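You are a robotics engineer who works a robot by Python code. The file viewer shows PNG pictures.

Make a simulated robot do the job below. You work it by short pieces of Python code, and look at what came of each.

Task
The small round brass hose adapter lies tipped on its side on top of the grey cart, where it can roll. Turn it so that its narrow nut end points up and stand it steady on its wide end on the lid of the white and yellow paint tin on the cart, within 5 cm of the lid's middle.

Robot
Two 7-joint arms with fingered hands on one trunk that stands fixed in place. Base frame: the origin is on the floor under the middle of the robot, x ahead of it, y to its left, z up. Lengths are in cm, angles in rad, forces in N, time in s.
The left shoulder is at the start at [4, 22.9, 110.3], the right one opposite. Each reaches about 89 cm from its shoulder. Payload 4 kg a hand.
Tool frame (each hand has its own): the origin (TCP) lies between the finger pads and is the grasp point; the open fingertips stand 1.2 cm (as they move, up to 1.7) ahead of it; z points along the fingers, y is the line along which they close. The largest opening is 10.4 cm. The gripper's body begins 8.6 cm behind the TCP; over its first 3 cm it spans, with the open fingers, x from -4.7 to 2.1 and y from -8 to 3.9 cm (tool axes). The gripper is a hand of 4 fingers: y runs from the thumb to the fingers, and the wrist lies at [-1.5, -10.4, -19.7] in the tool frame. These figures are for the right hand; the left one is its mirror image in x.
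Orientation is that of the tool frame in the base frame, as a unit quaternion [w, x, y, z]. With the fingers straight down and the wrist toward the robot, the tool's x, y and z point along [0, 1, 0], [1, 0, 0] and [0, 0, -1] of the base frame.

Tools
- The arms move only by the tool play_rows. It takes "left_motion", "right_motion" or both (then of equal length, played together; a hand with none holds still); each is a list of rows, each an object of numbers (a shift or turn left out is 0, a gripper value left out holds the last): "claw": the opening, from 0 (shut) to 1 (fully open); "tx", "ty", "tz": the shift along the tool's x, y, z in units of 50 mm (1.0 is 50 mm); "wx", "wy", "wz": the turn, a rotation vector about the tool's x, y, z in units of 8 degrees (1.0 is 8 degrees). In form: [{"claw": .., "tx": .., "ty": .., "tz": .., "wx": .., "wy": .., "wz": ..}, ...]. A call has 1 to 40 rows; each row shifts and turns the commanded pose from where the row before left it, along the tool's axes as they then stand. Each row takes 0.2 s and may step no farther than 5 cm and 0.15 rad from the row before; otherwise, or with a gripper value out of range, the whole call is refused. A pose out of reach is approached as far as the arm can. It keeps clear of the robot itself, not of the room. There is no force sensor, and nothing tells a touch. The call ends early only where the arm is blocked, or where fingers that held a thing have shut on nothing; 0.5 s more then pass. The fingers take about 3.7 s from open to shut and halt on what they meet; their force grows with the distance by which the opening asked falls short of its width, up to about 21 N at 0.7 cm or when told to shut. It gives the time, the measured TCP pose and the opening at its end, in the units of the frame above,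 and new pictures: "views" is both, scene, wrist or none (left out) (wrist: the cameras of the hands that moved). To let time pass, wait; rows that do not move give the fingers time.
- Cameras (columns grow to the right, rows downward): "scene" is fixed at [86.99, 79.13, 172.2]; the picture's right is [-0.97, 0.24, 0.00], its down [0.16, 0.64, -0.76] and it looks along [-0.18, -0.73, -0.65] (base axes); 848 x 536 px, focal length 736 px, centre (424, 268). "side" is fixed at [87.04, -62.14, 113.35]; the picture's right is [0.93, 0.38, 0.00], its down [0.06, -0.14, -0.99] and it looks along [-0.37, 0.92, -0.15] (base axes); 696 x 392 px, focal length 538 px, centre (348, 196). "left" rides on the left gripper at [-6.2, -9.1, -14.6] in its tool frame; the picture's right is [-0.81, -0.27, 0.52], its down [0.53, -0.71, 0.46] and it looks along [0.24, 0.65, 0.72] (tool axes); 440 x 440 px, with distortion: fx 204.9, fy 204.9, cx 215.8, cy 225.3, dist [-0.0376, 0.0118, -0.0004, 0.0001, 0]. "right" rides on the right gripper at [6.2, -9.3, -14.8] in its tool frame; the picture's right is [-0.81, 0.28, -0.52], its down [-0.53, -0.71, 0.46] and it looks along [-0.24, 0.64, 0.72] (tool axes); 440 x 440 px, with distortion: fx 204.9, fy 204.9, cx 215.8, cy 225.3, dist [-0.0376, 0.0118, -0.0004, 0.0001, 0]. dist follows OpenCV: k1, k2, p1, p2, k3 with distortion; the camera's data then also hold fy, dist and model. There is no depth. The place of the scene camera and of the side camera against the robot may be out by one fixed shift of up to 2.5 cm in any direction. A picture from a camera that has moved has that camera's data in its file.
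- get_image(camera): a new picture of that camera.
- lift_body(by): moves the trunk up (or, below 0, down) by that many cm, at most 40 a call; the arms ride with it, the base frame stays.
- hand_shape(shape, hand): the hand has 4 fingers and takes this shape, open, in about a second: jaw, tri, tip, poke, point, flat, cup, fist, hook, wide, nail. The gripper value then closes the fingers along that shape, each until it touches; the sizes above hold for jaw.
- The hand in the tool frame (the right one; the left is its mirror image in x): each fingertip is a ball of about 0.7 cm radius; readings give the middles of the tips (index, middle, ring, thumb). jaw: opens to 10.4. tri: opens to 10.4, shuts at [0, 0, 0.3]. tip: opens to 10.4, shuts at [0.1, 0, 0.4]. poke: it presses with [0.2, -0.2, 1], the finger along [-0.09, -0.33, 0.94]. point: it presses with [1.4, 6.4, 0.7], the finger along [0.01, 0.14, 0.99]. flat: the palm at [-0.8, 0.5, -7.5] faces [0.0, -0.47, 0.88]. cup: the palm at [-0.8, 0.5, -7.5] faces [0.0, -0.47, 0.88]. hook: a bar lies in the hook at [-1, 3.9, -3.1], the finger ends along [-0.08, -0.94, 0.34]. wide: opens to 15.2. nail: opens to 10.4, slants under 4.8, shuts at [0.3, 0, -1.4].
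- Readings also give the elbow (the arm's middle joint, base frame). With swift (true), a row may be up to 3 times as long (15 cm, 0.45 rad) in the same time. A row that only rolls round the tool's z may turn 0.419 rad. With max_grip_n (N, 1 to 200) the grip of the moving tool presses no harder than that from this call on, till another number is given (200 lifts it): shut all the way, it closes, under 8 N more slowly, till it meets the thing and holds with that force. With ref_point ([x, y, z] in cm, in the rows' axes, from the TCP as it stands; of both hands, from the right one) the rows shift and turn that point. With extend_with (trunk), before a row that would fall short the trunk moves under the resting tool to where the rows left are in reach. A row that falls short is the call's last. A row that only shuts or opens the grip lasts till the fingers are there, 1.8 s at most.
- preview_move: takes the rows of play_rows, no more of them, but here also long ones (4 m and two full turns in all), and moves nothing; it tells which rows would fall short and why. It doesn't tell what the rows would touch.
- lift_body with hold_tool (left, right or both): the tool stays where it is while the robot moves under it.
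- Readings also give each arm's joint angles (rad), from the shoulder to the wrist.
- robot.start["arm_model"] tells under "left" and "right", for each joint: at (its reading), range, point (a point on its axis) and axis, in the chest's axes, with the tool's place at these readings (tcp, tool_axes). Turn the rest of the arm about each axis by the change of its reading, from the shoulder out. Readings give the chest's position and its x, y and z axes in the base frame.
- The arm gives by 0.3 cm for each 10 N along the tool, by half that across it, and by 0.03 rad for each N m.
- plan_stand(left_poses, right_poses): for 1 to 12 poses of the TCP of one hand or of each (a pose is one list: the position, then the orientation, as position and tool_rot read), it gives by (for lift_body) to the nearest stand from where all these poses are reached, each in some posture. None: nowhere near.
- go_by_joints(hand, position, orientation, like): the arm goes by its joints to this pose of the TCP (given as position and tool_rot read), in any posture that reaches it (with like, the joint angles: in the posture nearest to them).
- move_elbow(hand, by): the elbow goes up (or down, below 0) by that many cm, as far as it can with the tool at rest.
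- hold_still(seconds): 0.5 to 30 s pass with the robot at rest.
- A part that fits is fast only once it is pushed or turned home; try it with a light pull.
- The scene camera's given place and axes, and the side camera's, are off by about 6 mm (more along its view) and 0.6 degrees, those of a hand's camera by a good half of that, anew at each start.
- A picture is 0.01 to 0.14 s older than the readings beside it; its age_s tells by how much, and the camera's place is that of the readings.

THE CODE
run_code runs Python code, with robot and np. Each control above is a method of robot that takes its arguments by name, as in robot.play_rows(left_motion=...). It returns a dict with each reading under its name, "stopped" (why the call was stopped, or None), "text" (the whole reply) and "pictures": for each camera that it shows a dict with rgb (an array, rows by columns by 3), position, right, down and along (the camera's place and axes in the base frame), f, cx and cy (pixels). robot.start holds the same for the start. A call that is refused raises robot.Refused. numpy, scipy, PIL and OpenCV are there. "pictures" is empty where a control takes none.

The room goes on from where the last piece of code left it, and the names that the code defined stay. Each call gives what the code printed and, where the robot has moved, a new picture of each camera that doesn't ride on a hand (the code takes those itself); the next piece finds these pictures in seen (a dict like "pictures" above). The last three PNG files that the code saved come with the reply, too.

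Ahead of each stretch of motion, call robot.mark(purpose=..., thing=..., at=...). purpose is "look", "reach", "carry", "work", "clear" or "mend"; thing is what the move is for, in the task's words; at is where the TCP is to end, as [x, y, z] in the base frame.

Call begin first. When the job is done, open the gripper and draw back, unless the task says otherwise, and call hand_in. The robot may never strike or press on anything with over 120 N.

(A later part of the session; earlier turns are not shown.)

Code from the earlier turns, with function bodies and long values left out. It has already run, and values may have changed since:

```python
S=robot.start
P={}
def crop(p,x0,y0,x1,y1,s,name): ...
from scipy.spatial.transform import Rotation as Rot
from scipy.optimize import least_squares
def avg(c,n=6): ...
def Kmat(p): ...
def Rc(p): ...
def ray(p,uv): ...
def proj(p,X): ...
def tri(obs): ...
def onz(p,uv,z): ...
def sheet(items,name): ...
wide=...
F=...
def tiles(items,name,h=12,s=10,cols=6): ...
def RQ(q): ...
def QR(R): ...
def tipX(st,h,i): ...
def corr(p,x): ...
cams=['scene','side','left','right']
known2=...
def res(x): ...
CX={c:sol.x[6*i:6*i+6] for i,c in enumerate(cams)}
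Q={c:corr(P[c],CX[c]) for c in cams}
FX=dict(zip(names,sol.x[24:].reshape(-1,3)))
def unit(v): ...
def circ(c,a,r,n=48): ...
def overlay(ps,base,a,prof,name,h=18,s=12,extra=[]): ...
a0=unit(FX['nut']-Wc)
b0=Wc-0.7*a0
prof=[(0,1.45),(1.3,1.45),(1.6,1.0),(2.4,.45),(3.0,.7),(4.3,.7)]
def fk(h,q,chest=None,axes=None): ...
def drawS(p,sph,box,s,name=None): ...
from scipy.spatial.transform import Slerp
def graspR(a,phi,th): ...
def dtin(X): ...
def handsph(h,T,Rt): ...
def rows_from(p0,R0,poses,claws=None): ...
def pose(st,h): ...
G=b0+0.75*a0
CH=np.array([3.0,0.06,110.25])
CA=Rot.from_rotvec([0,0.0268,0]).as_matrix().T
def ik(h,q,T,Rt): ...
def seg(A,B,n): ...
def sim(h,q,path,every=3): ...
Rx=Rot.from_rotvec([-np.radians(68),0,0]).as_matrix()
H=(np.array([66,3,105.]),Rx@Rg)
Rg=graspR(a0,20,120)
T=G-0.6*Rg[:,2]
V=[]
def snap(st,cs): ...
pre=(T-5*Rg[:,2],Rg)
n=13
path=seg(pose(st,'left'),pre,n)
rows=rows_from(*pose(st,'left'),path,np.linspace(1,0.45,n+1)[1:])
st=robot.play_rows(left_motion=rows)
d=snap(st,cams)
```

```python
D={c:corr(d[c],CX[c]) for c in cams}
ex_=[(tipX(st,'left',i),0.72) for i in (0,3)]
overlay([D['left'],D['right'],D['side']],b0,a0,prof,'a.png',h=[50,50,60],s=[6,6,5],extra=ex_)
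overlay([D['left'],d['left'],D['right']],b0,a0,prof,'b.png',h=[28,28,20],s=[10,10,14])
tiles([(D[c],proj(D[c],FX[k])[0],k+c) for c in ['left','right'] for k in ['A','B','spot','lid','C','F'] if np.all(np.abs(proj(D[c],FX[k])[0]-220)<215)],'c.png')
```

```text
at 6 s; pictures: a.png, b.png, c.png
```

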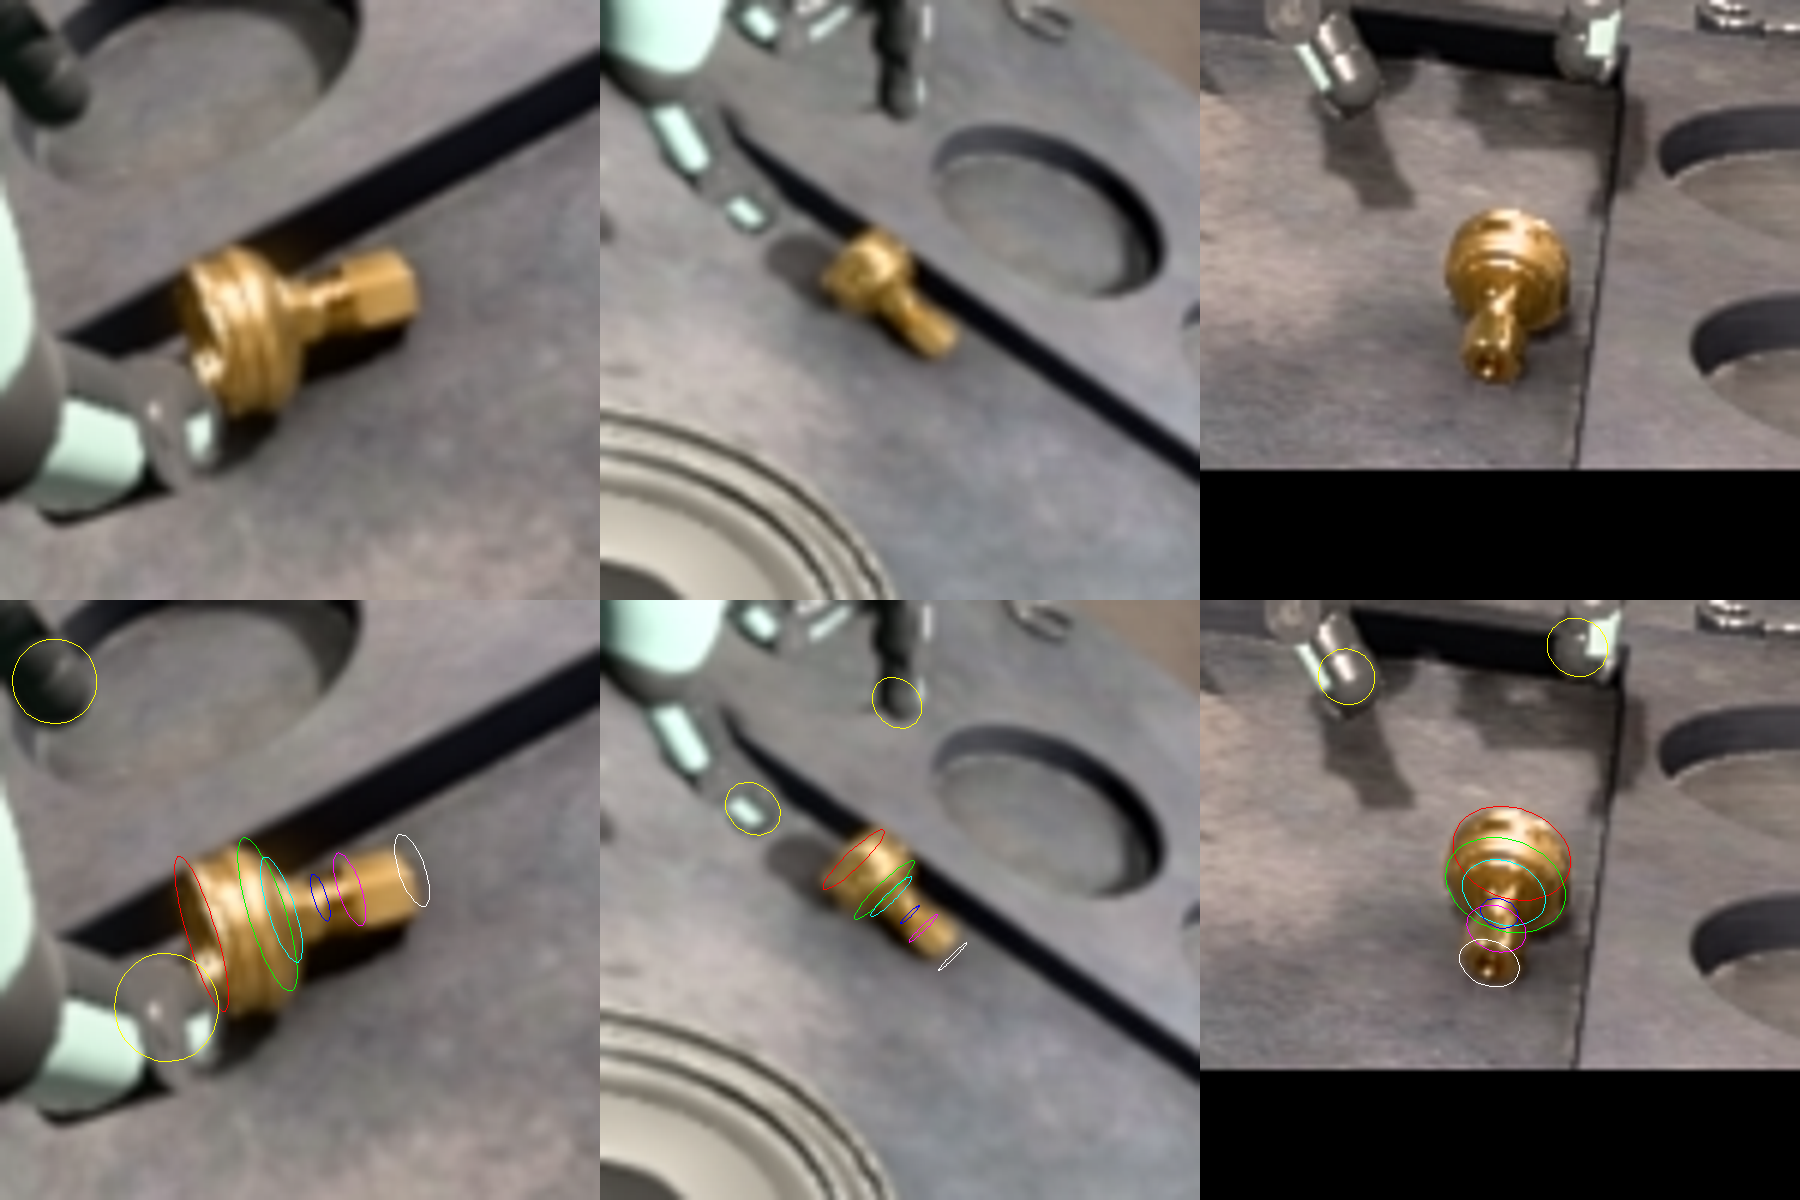

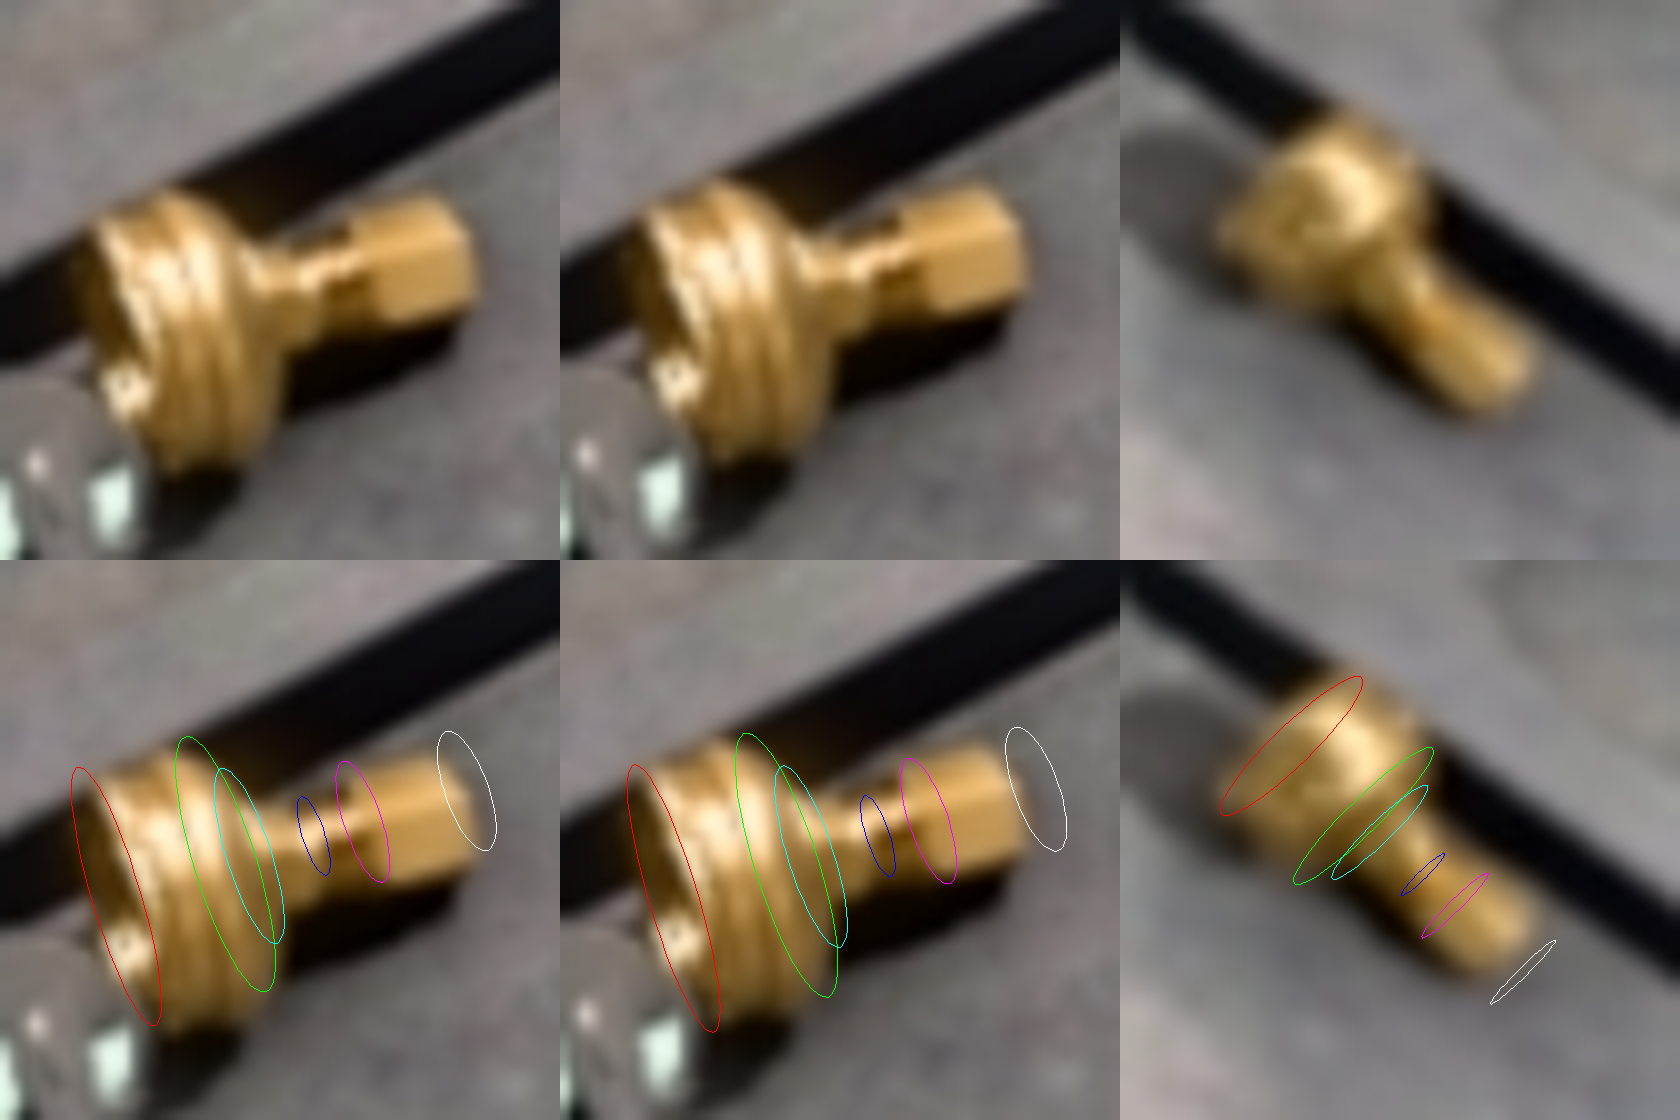

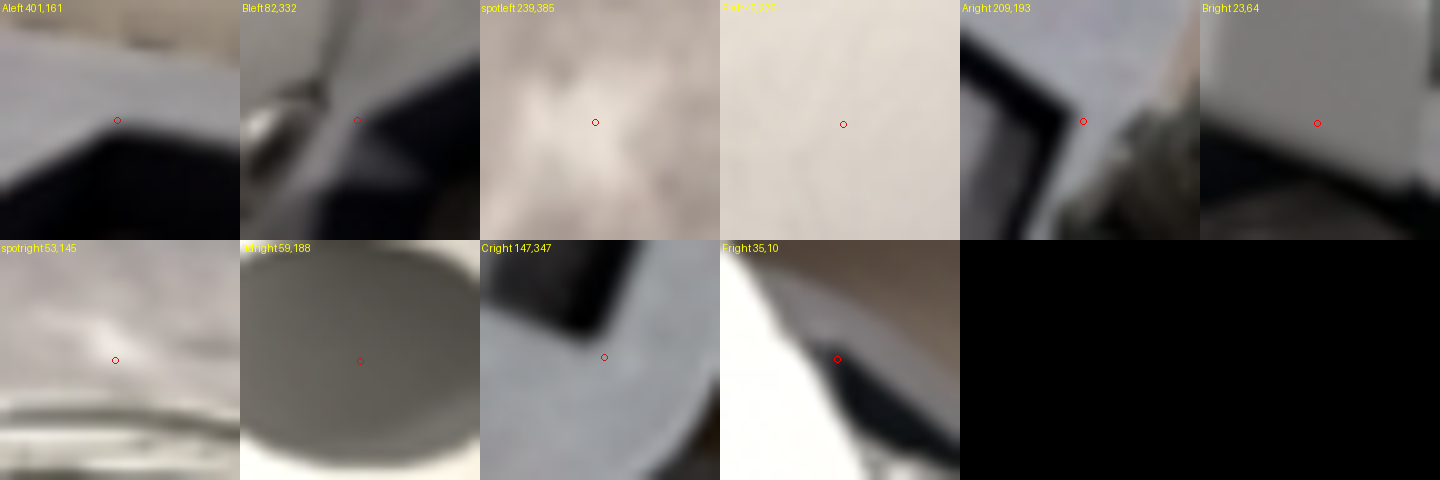

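```python
ol=np.floor(proj(D['left'],b0+2*a0)[0])-28;orr=np.floor(proj(D['right'],b0+2*a0)[0])-20
PV=dict(P);PV['left2']=d['left'];PV['right2']=d['right']
F['wide']=dict(wide)
F['wide']['left2']=tuple(ol+[17.6,33.4]);F['nut']['left2']=tuple(ol+[41.2,26.0])
F['wide']['right2']=tuple(orr+np.array([202,208])/14);F['nut']['right2']=tuple(orr+np.array([355,355])/14)
F['A']['left2']=(412.5,173.8);F['B']['left2']=(93.8,344.4);F['spot']['left2']=(250,397.5)
F['A']['right2']=(220.5,204.3);F['spot']['right2']=(64,155.2);F['C']['right2']=(158.7,357.8);F['lid']['right2']=(70.25,199)
kn=[(c,X,uv,1.0 if j in (8,9) else 1.5) for j,(c,X,uv) in enumerate(known2)]
kn+=[('side',tipX(st,'left',3),(489.5,314.3),.7),('side',tipX(st,'left',0),(536.2,308.3),.7),('left2',tipX(st,'left',0),(211.25,240.5),.8),('right2',tipX(st,'left',0),(121.25,110),.8)]
def BA():
    global CX,FX,QQ
    names=list(F);hv=[v for v in PV if v[:4] in('left','righ')];n0=24+6*len(hv)
    def mk(x):
        Q={}
        for v in PV:
            i=cams.index(v.rstrip('0123456789'));xx=x[6*i:6*i+6].copy()
            if v in hv: j=hv.index(v);xx+=x[24+6*j:30+6*j]
            Q[v]=corr(PV[v],xx)
        return Q
    def res(x):
        Q=mk(x);X=x[n0:].reshape(-1,3);r=[]
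        for k,Xi in zip(names,X):
            for c,uv in F[k].items(): r+=list((proj(Q[c],Xi)[0]-uv)/(0.8 if k[:3] in('nut','wid','spo') else 0.5))
        for c,Xi,uv,sg in kn: r+=list((proj(Q[c],Xi)[0]-uv)/sg)
        for i,c in enumerate(cams): r+=list(x[6*i:6*i+3]/(1.2 if i<2 else .3))+list(x[6*i+3:6*i+6]/(0.008 if i<2 else .005))
        for j in range(len(hv)): r+=list(x[24+6*j:27+6*j]/.07)+list(x[27+6*j:30+6*j]/.003)
        zs=[X[names.index(k)][2] for k in 'ABCDEF'];r+=list((np.array(zs)-np.mean(zs))/0.05)
        return np.array(r)
    X0=np.array([tri([(PV[c],uv) for c,uv in F[k].items()])[0] for k in names])
    sol=least_squares(res,np.r_[np.zeros(n0),X0.ravel()]);print(sol.cost,len(sol.fun))
    CX={c:sol.x[6*i:6*i+6] for i,c in enumerate(cams)};QQ=mk(sol.x);FX=dict(zip(names,sol.x[n0:].reshape(-1,3)))
    for c in cams: print(c,CX[c].round(4))
    for k in FX: print(k,FX[k].round(2))
BA()
a1=unit(FX['nut']-FX['wide']);b1=FX['wide']-0.55*a1;print(a1,b1)
prof=[(0,1.42),(1.1,1.48),(1.5,.95),(2.2,.48),(2.9,.68),(3.95,.68)]
overlay([QQ['left2'],QQ['right2'],QQ['side'],QQ['scene']],b1,a1,prof,'b.png',h=[28,16,20,20],s=[8,14,11,11])
```

```text
23.888209629822462 166
scene [ 3.2600e-02 -1.1146e+00  8.9440e-01  3.0000e-04  1.2000e-03 -9.0000e-04]
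side [-0.2768 -0.3617  0.0147 -0.0034  0.0015  0.0042]
left [-1.095e-01 -9.110e-02 -9.148e-01 -1.300e-03 -3.200e-03  1.000e-04]
right [ 0.0277 -0.185  -0.4348  0.0058  0.0014  0.0021]
A [ 84.88 -20.9   83.79]
B [84.86 24.66 83.78]
C [ 51.29 -20.87  83.79]
D [51.35 24.83 83.78]
E [51.21 26.79 83.81]
F [102.83  36.82  83.79]
spot [73.41  9.75 82.27]
lid [60.79 -1.05 93.79]
nut [82.69  3.03 83.17]
wide [82.76  5.87 83.9 ]
[-0.02410284 -0.9683252  -0.24852638] [82.76942756  6.40377364 84.03969376]
at 6 s; pictures: b.png
```

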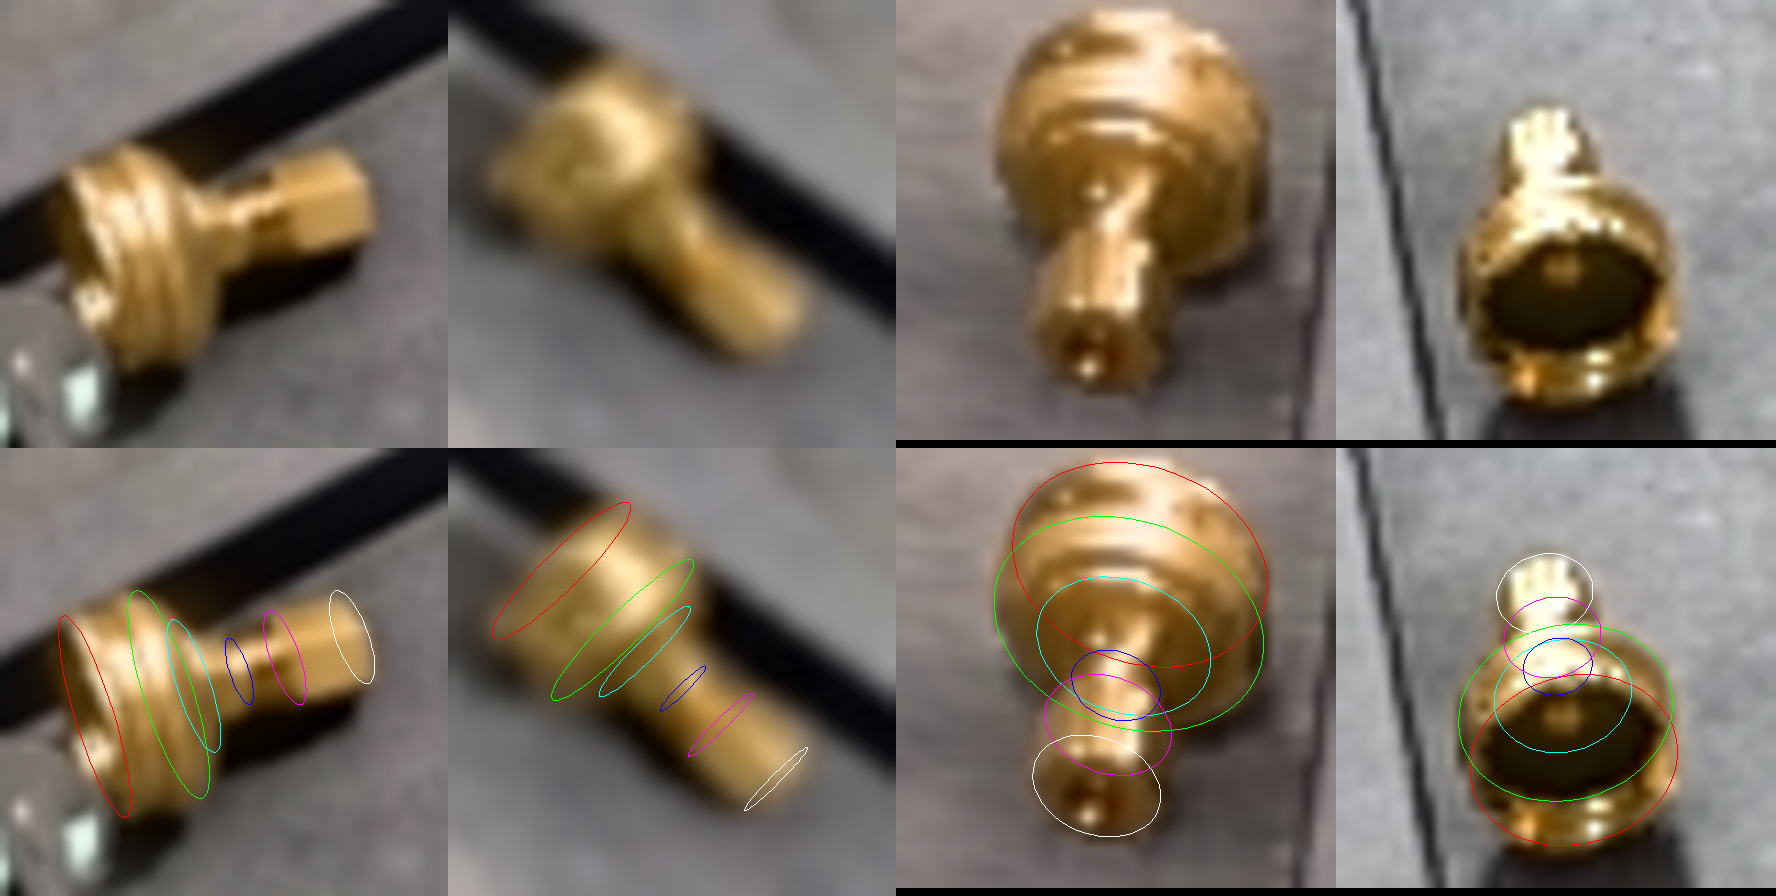

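```python
LID=FX['lid'].copy()
Rg=graspR(a1,19,120);nn=np.cross(a1,Rg[:,1]);print(nn)
G=b1+0.6*a1
mid=np.array([0.01,-0.1,0.37])
T1=G+0.33*nn-Rg@mid
n=6;path=seg(pose(st,'left'),(T1,Rg),n)
st=robot.play_rows(left_motion=rows_from(*pose(st,'left'),path,[None,.39,None,None,None,None]));print(st['text']);print(T1)
d=snap(st,cams);D={c:corr(d[c],CX[c]) for c in cams}
ex_=[(tipX(st,'left',i),0.72) for i in (0,3)]
for X,_ in ex_: print(X.round(2),'s,p,n',((X-b1)@a1).round(2),((X-b1)@Rg[:,1]).round(2),((X-b1)@nn).round(2))
overlay([D['left'],D['right'],D['side'],D['scene']],b1,a1,prof,'a.png',h=[48,28,38,30],s=[5,8,6,8],extra=ex_)
```

```text
[-0.33131464 -0.22681225  0.91585305]
clock: 7.8
left_position: [82.4, 5.87, 84.55]
left_tool_rot: [0.2, 0.744, 0.637, 0.011]
left_width: 3.95
left_shape: tip
left_fingertips: [[-0.04, 2.67, 0.37], [1.0, -0.42, -4.67], [2.47, -0.66, -5.49], [-0.01, -2.83, 0.33]]
left_joint angles: [1.34, 0.215, -1.107, 0.829, 0.897, -0.726, 0.55]
left_elbow: [37.54, 27.65, 97.24]
right_position: [58.16, -16.7, 102.32]
right_tool_rot: [0.001, 0.707, 0.707, -0.001]
right_width: 10.39
right_shape: jaw
right_fingertips: [[0.6, 5.83, 0.25], [-1.1, 5.87, 0.39], [-2.74, 5.9, -0.01], [0.0, -5.93, 0.26]]
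right_joint angles: [1.609, 0.653, -1.031, 1.775, -2.026, 1.778, -2.203]
right_elbow: [32.77, -41.45, 105.75]
left joints allow a turn about the tool's z of: [0.175, -0.698]
trunk travel left (down, up): [-23.9, 26.8]
chest position: [1.42, 0.06, 103.26]
chest axes: [[0.9999, 0.0001, -0.0138], [-0.0001, 1.0, -0.0001], [0.0138, 0.0001, 0.9999]]
[82.63638403  5.83443181 84.56621537]
[85.01  5.44 85.05] s,p,n 0.63 2.54 0.4
[79.82  6.07 83.37] s,p,n 0.56 -2.96 0.44
at 8 s; pictures: scene, side, a.png
```

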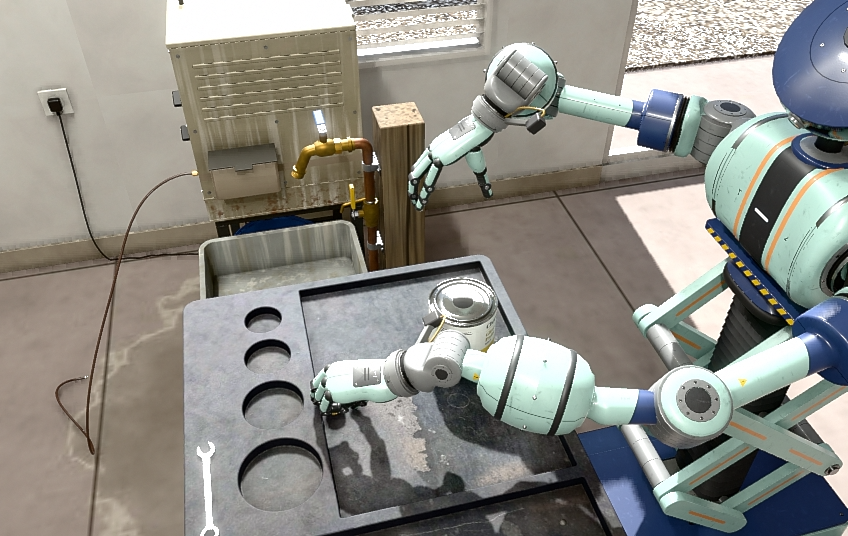

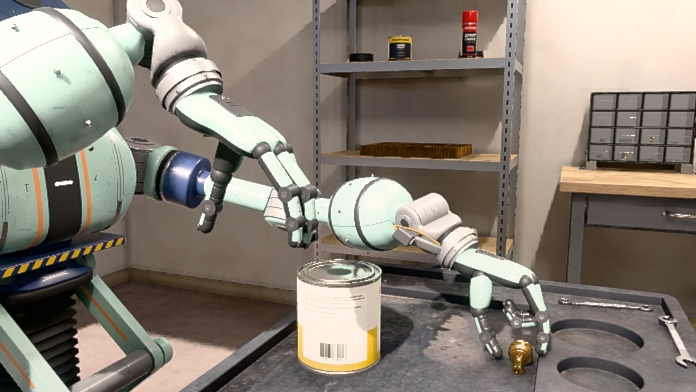

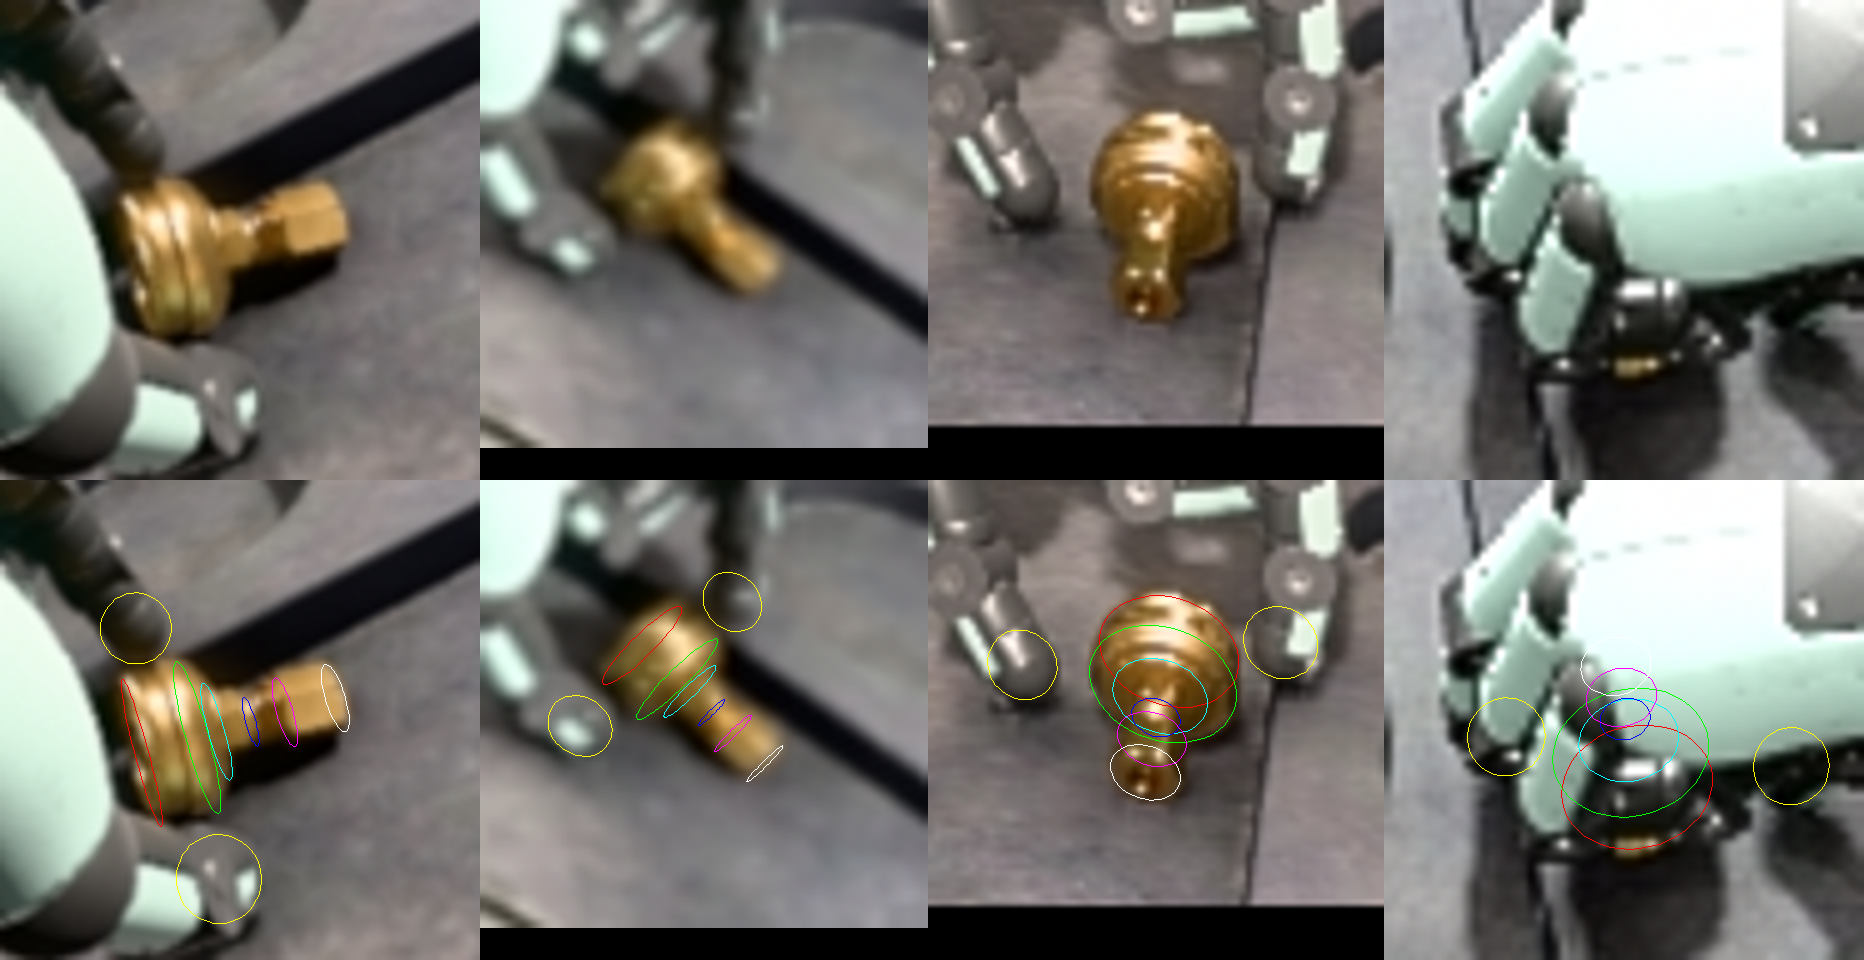

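```python
p0,R0=pose(st,'left')
rows=rows_from(p0,R0,[(p0+0.12*Rg[:,1]-0.2*nn,R0)])+[{},{'claw':0.0},{},{}]
st=robot.play_rows(left_motion=rows,max_grip_n=7.5);print(st['text'])
d=snap(st,cams);D={c:corr(d[c],CX[c]) for c in cams}
ex_=[(tipX(st,'left',i),0.72) for i in (0,3)]
for X,_ in ex_: print(X.round(2),'s,p,n',((X-b1)@a1).round(2),((X-b1)@Rg[:,1]).round(2),((X-b1)@nn).round(2))
overlay([D['left'],D['right'],D['side']],b1,a1,prof,'a.png',h=[48,28,38],s=[6,10,8],extra=ex_)
```

```text
clock: 10.0
left_position: [82.63, 5.81, 84.55]
left_tool_rot: [0.2, 0.744, 0.638, 0.012]
left_width: 2.55
left_shape: tip
left_fingertips: [[0.02, 1.89, 0.41], [0.98, -0.41, -5.44], [2.43, -0.59, -6.29], [-0.03, -2.07, 0.28]]
left_joint angles: [1.344, 0.208, -1.105, 0.812, 0.904, -0.719, 0.538]
left_elbow: [37.33, 27.23, 97.09]
right_position: [58.15, -16.71, 102.33]
right_tool_rot: [0.001, 0.707, 0.707, -0.001]
right_width: 10.39
right_shape: jaw
right_fingertips: [[0.6, 5.83, 0.25], [-1.1, 5.87, 0.39], [-2.74, 5.9, -0.01], [0.0, -5.93, 0.26]]
right_joint angles: [1.609, 0.653, -1.031, 1.775, -2.026, 1.778, -2.203]
right_elbow: [32.77, -41.45, 105.75]
left joints allow a turn about the tool's z of: [0.175, -0.698]
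trunk travel left (down, up): [-23.9, 26.8]
chest position: [1.41, 0.05, 103.27]
chest axes: [[0.9999, 0.0, -0.0136], [0.0, 1.0, 0.0], [0.0136, 0.0, 0.9999]]
[84.53  5.51 84.76] s,p,n 0.64 1.98 0.28
[80.75  5.92 83.65] s,p,n 0.61 -1.98 0.42
at 10 s; pictures: scene, side, a.png
```

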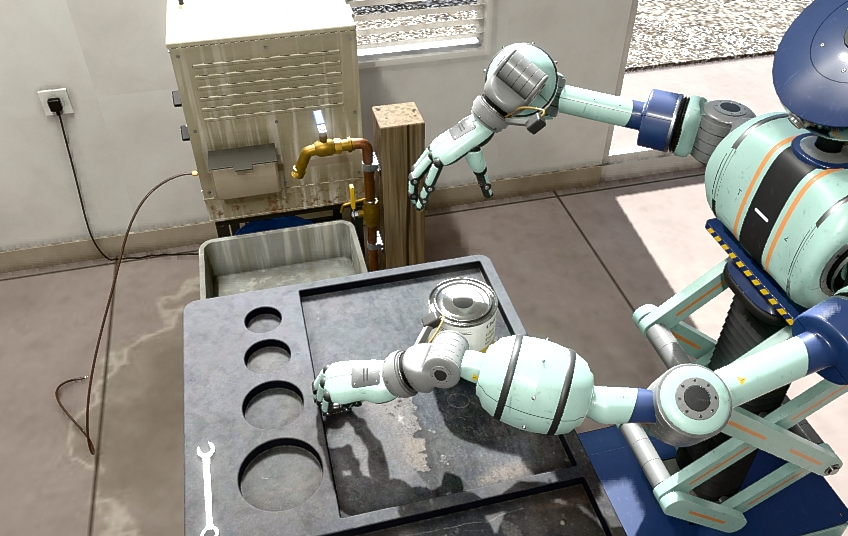

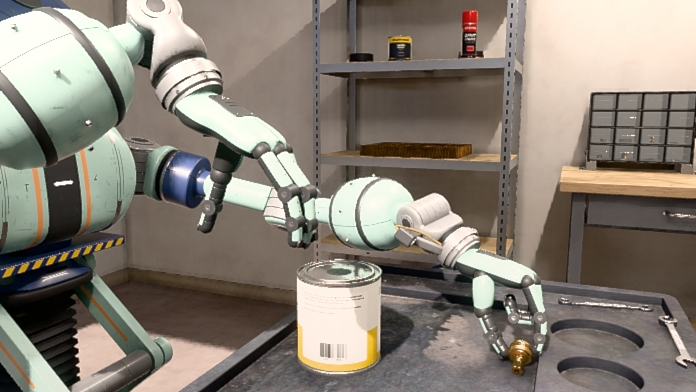

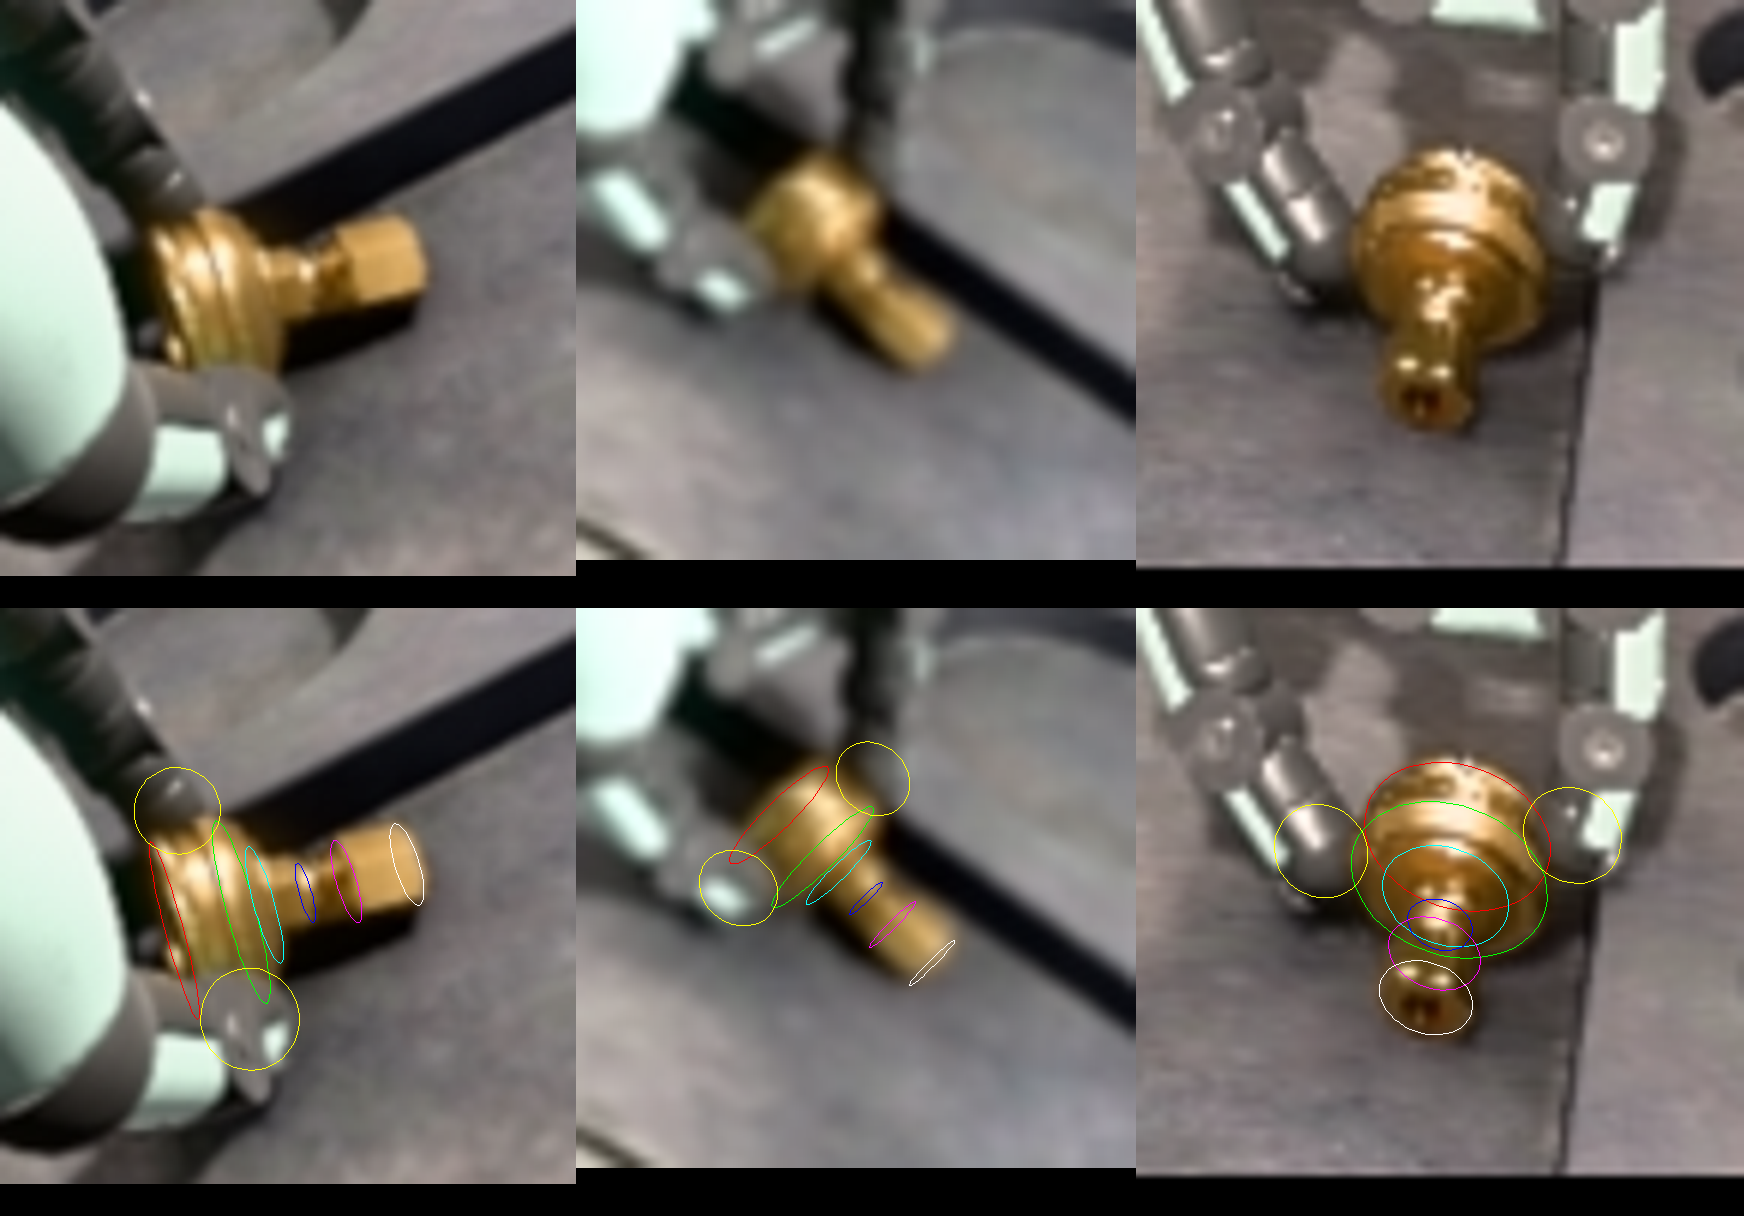

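```python
p0,R0=pose(st,'left');bL=R0.T@(b1-p0);aL=R0.T@a1;print(bL,aL)
robot.mark(purpose='carry',thing='brass hose adapter',at=[65,1,103])
path=seg((p0,R0),(p0+[-1.0,0,3.0],R0),5)
st=robot.play_rows(left_motion=rows_from(p0,R0,path));print(st['text'][:420])
d=snap(st,cams);D={c:corr(d[c],CX[c]) for c in cams}
p0,R0=pose(st,'left');ex_=[(tipX(st,'left',i),0.72) for i in (0,3)]
overlay([D['left'],D['right'],D['side']],p0+R0@bL,R0@aL,prof,'a.png',h=[48,28,38],s=[6,10,8],extra=ex_)
```

```text
[ 0.71312942 -0.09123707  0.3399145 ] [-0.86879794  0.00272327  0.49515929]
clock: 11.5
left_position: [81.64, 5.98, 87.3]
left_tool_rot: [0.2, 0.744, 0.637, 0.011]
left_width: 2.35
left_shape: tip
left_fingertips: [[0.02, 1.89, 0.41], [0.76, -0.36, -5.58], [2.43, -0.59, -6.29], [-0.03, -1.97, 0.29]]
left_joint angles: [1.367, 0.244, -1.093, 0.908, 0.885, -0.794, 0.588]
left_elbow: [37.84, 28.46, 97.96]
right_position: [58.18, -16.71, 102.31]
right_tool_rot: [0.001, 0.707, 0.707, -0.002]
rig
at 11 s; pictures: scene, side, a.png
```

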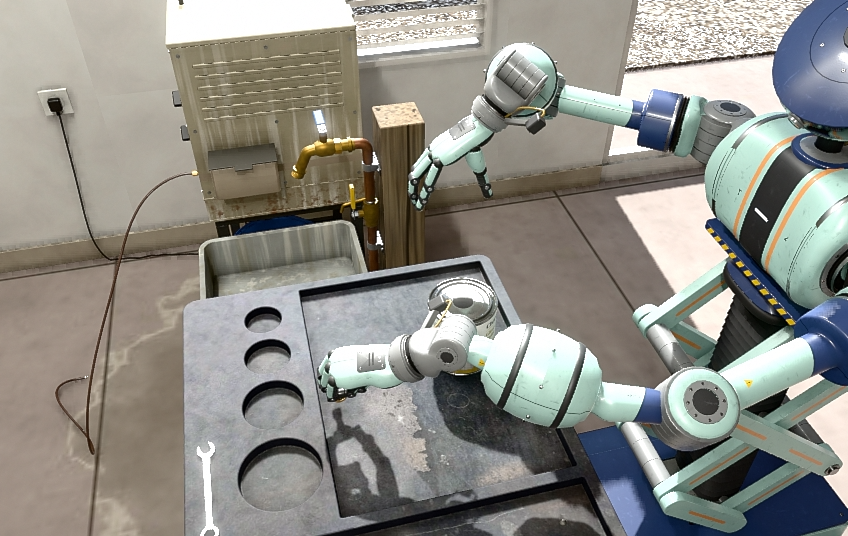

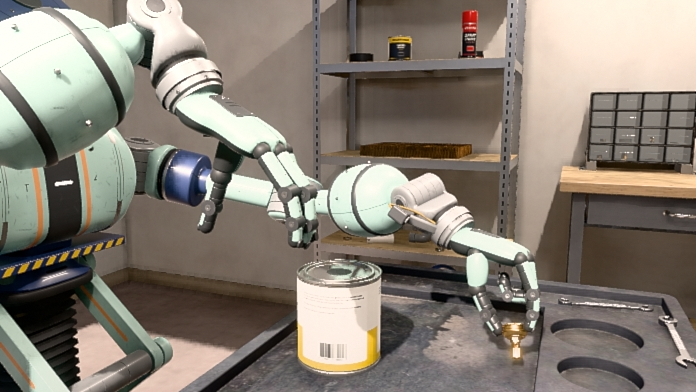

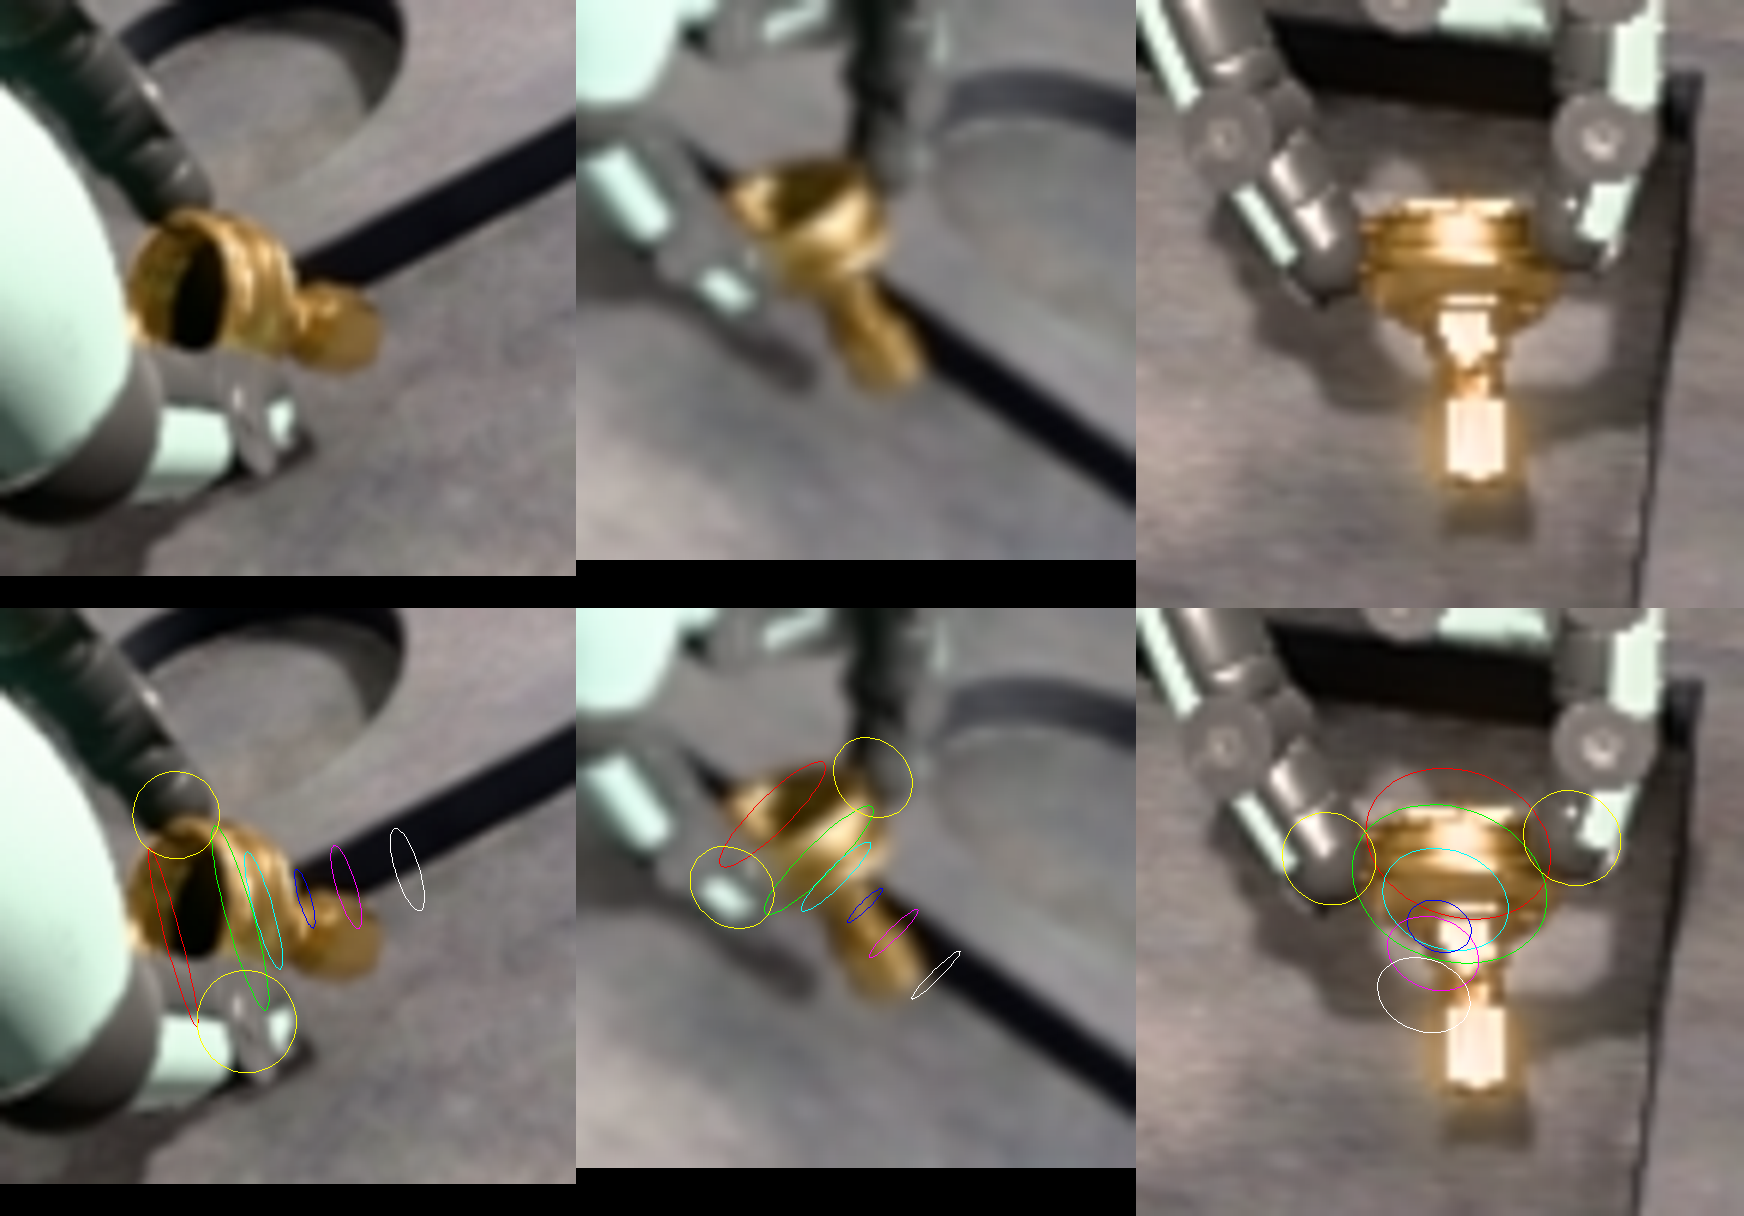

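```python
bb,aa=p0+R0@bL,R0@aL
def org(p,h): return np.floor(proj(p,bb+2*aa)[0])-h
oL,oR,oS=org(D['left'],48),org(D['right'],28),org(D['side'],38)
face=tri([(D['left'],oL+np.array([180,292])/6),(D['right'],oR+np.array([797-576,192])/10),(D['side'],oS+np.array([1452-1136,208])/8)])
nutc=tri([(D['left'],oL+np.array([340,330])/6),(D['right'],oR+np.array([880-576,350])/10),(D['side'],oS+np.array([1476-1136,441])/8)])
print(face,nutc);a2=unit(nutc[0]-face[0]);b2=face[0];print(a2,np.linalg.norm(nutc[0]-face[0]),R0.T@a2,R0.T@(b2-p0))
for X,_ in ex_:
    s=(X-b2)@a2;print(s,R0.T@(X-b2-s*a2))
overlay([D['left'],D['right'],D['side']],b2,a2,prof,'a.png',h=[36,20,30],s=[8,14,10],extra=ex_)
```

```text
(array([81.72832035,  6.17290714, 87.43611003]), [array([ 0.1, -0.2]), array([-0.2,  0.2]), array([ 0.3, -0.3])]) (array([82.38782601,  4.17643908, 84.49681949]), [array([-0.6, -0.5]), array([-0. ,  0.5]), array([ 0.1, -0.3])])
[ 0.18249148 -0.55244167 -0.81332961] 3.613898352434447 [-0.29806939 -0.02168283  0.95429791] [ 0.16791333  0.10498805 -0.1559558 ]
0.545474759410431 [0.01467599 1.79683938 0.04541038]
0.5295582003278031 [-0.04006824 -2.06350573 -0.05940049]
at 11 s; pictures: a.png
```

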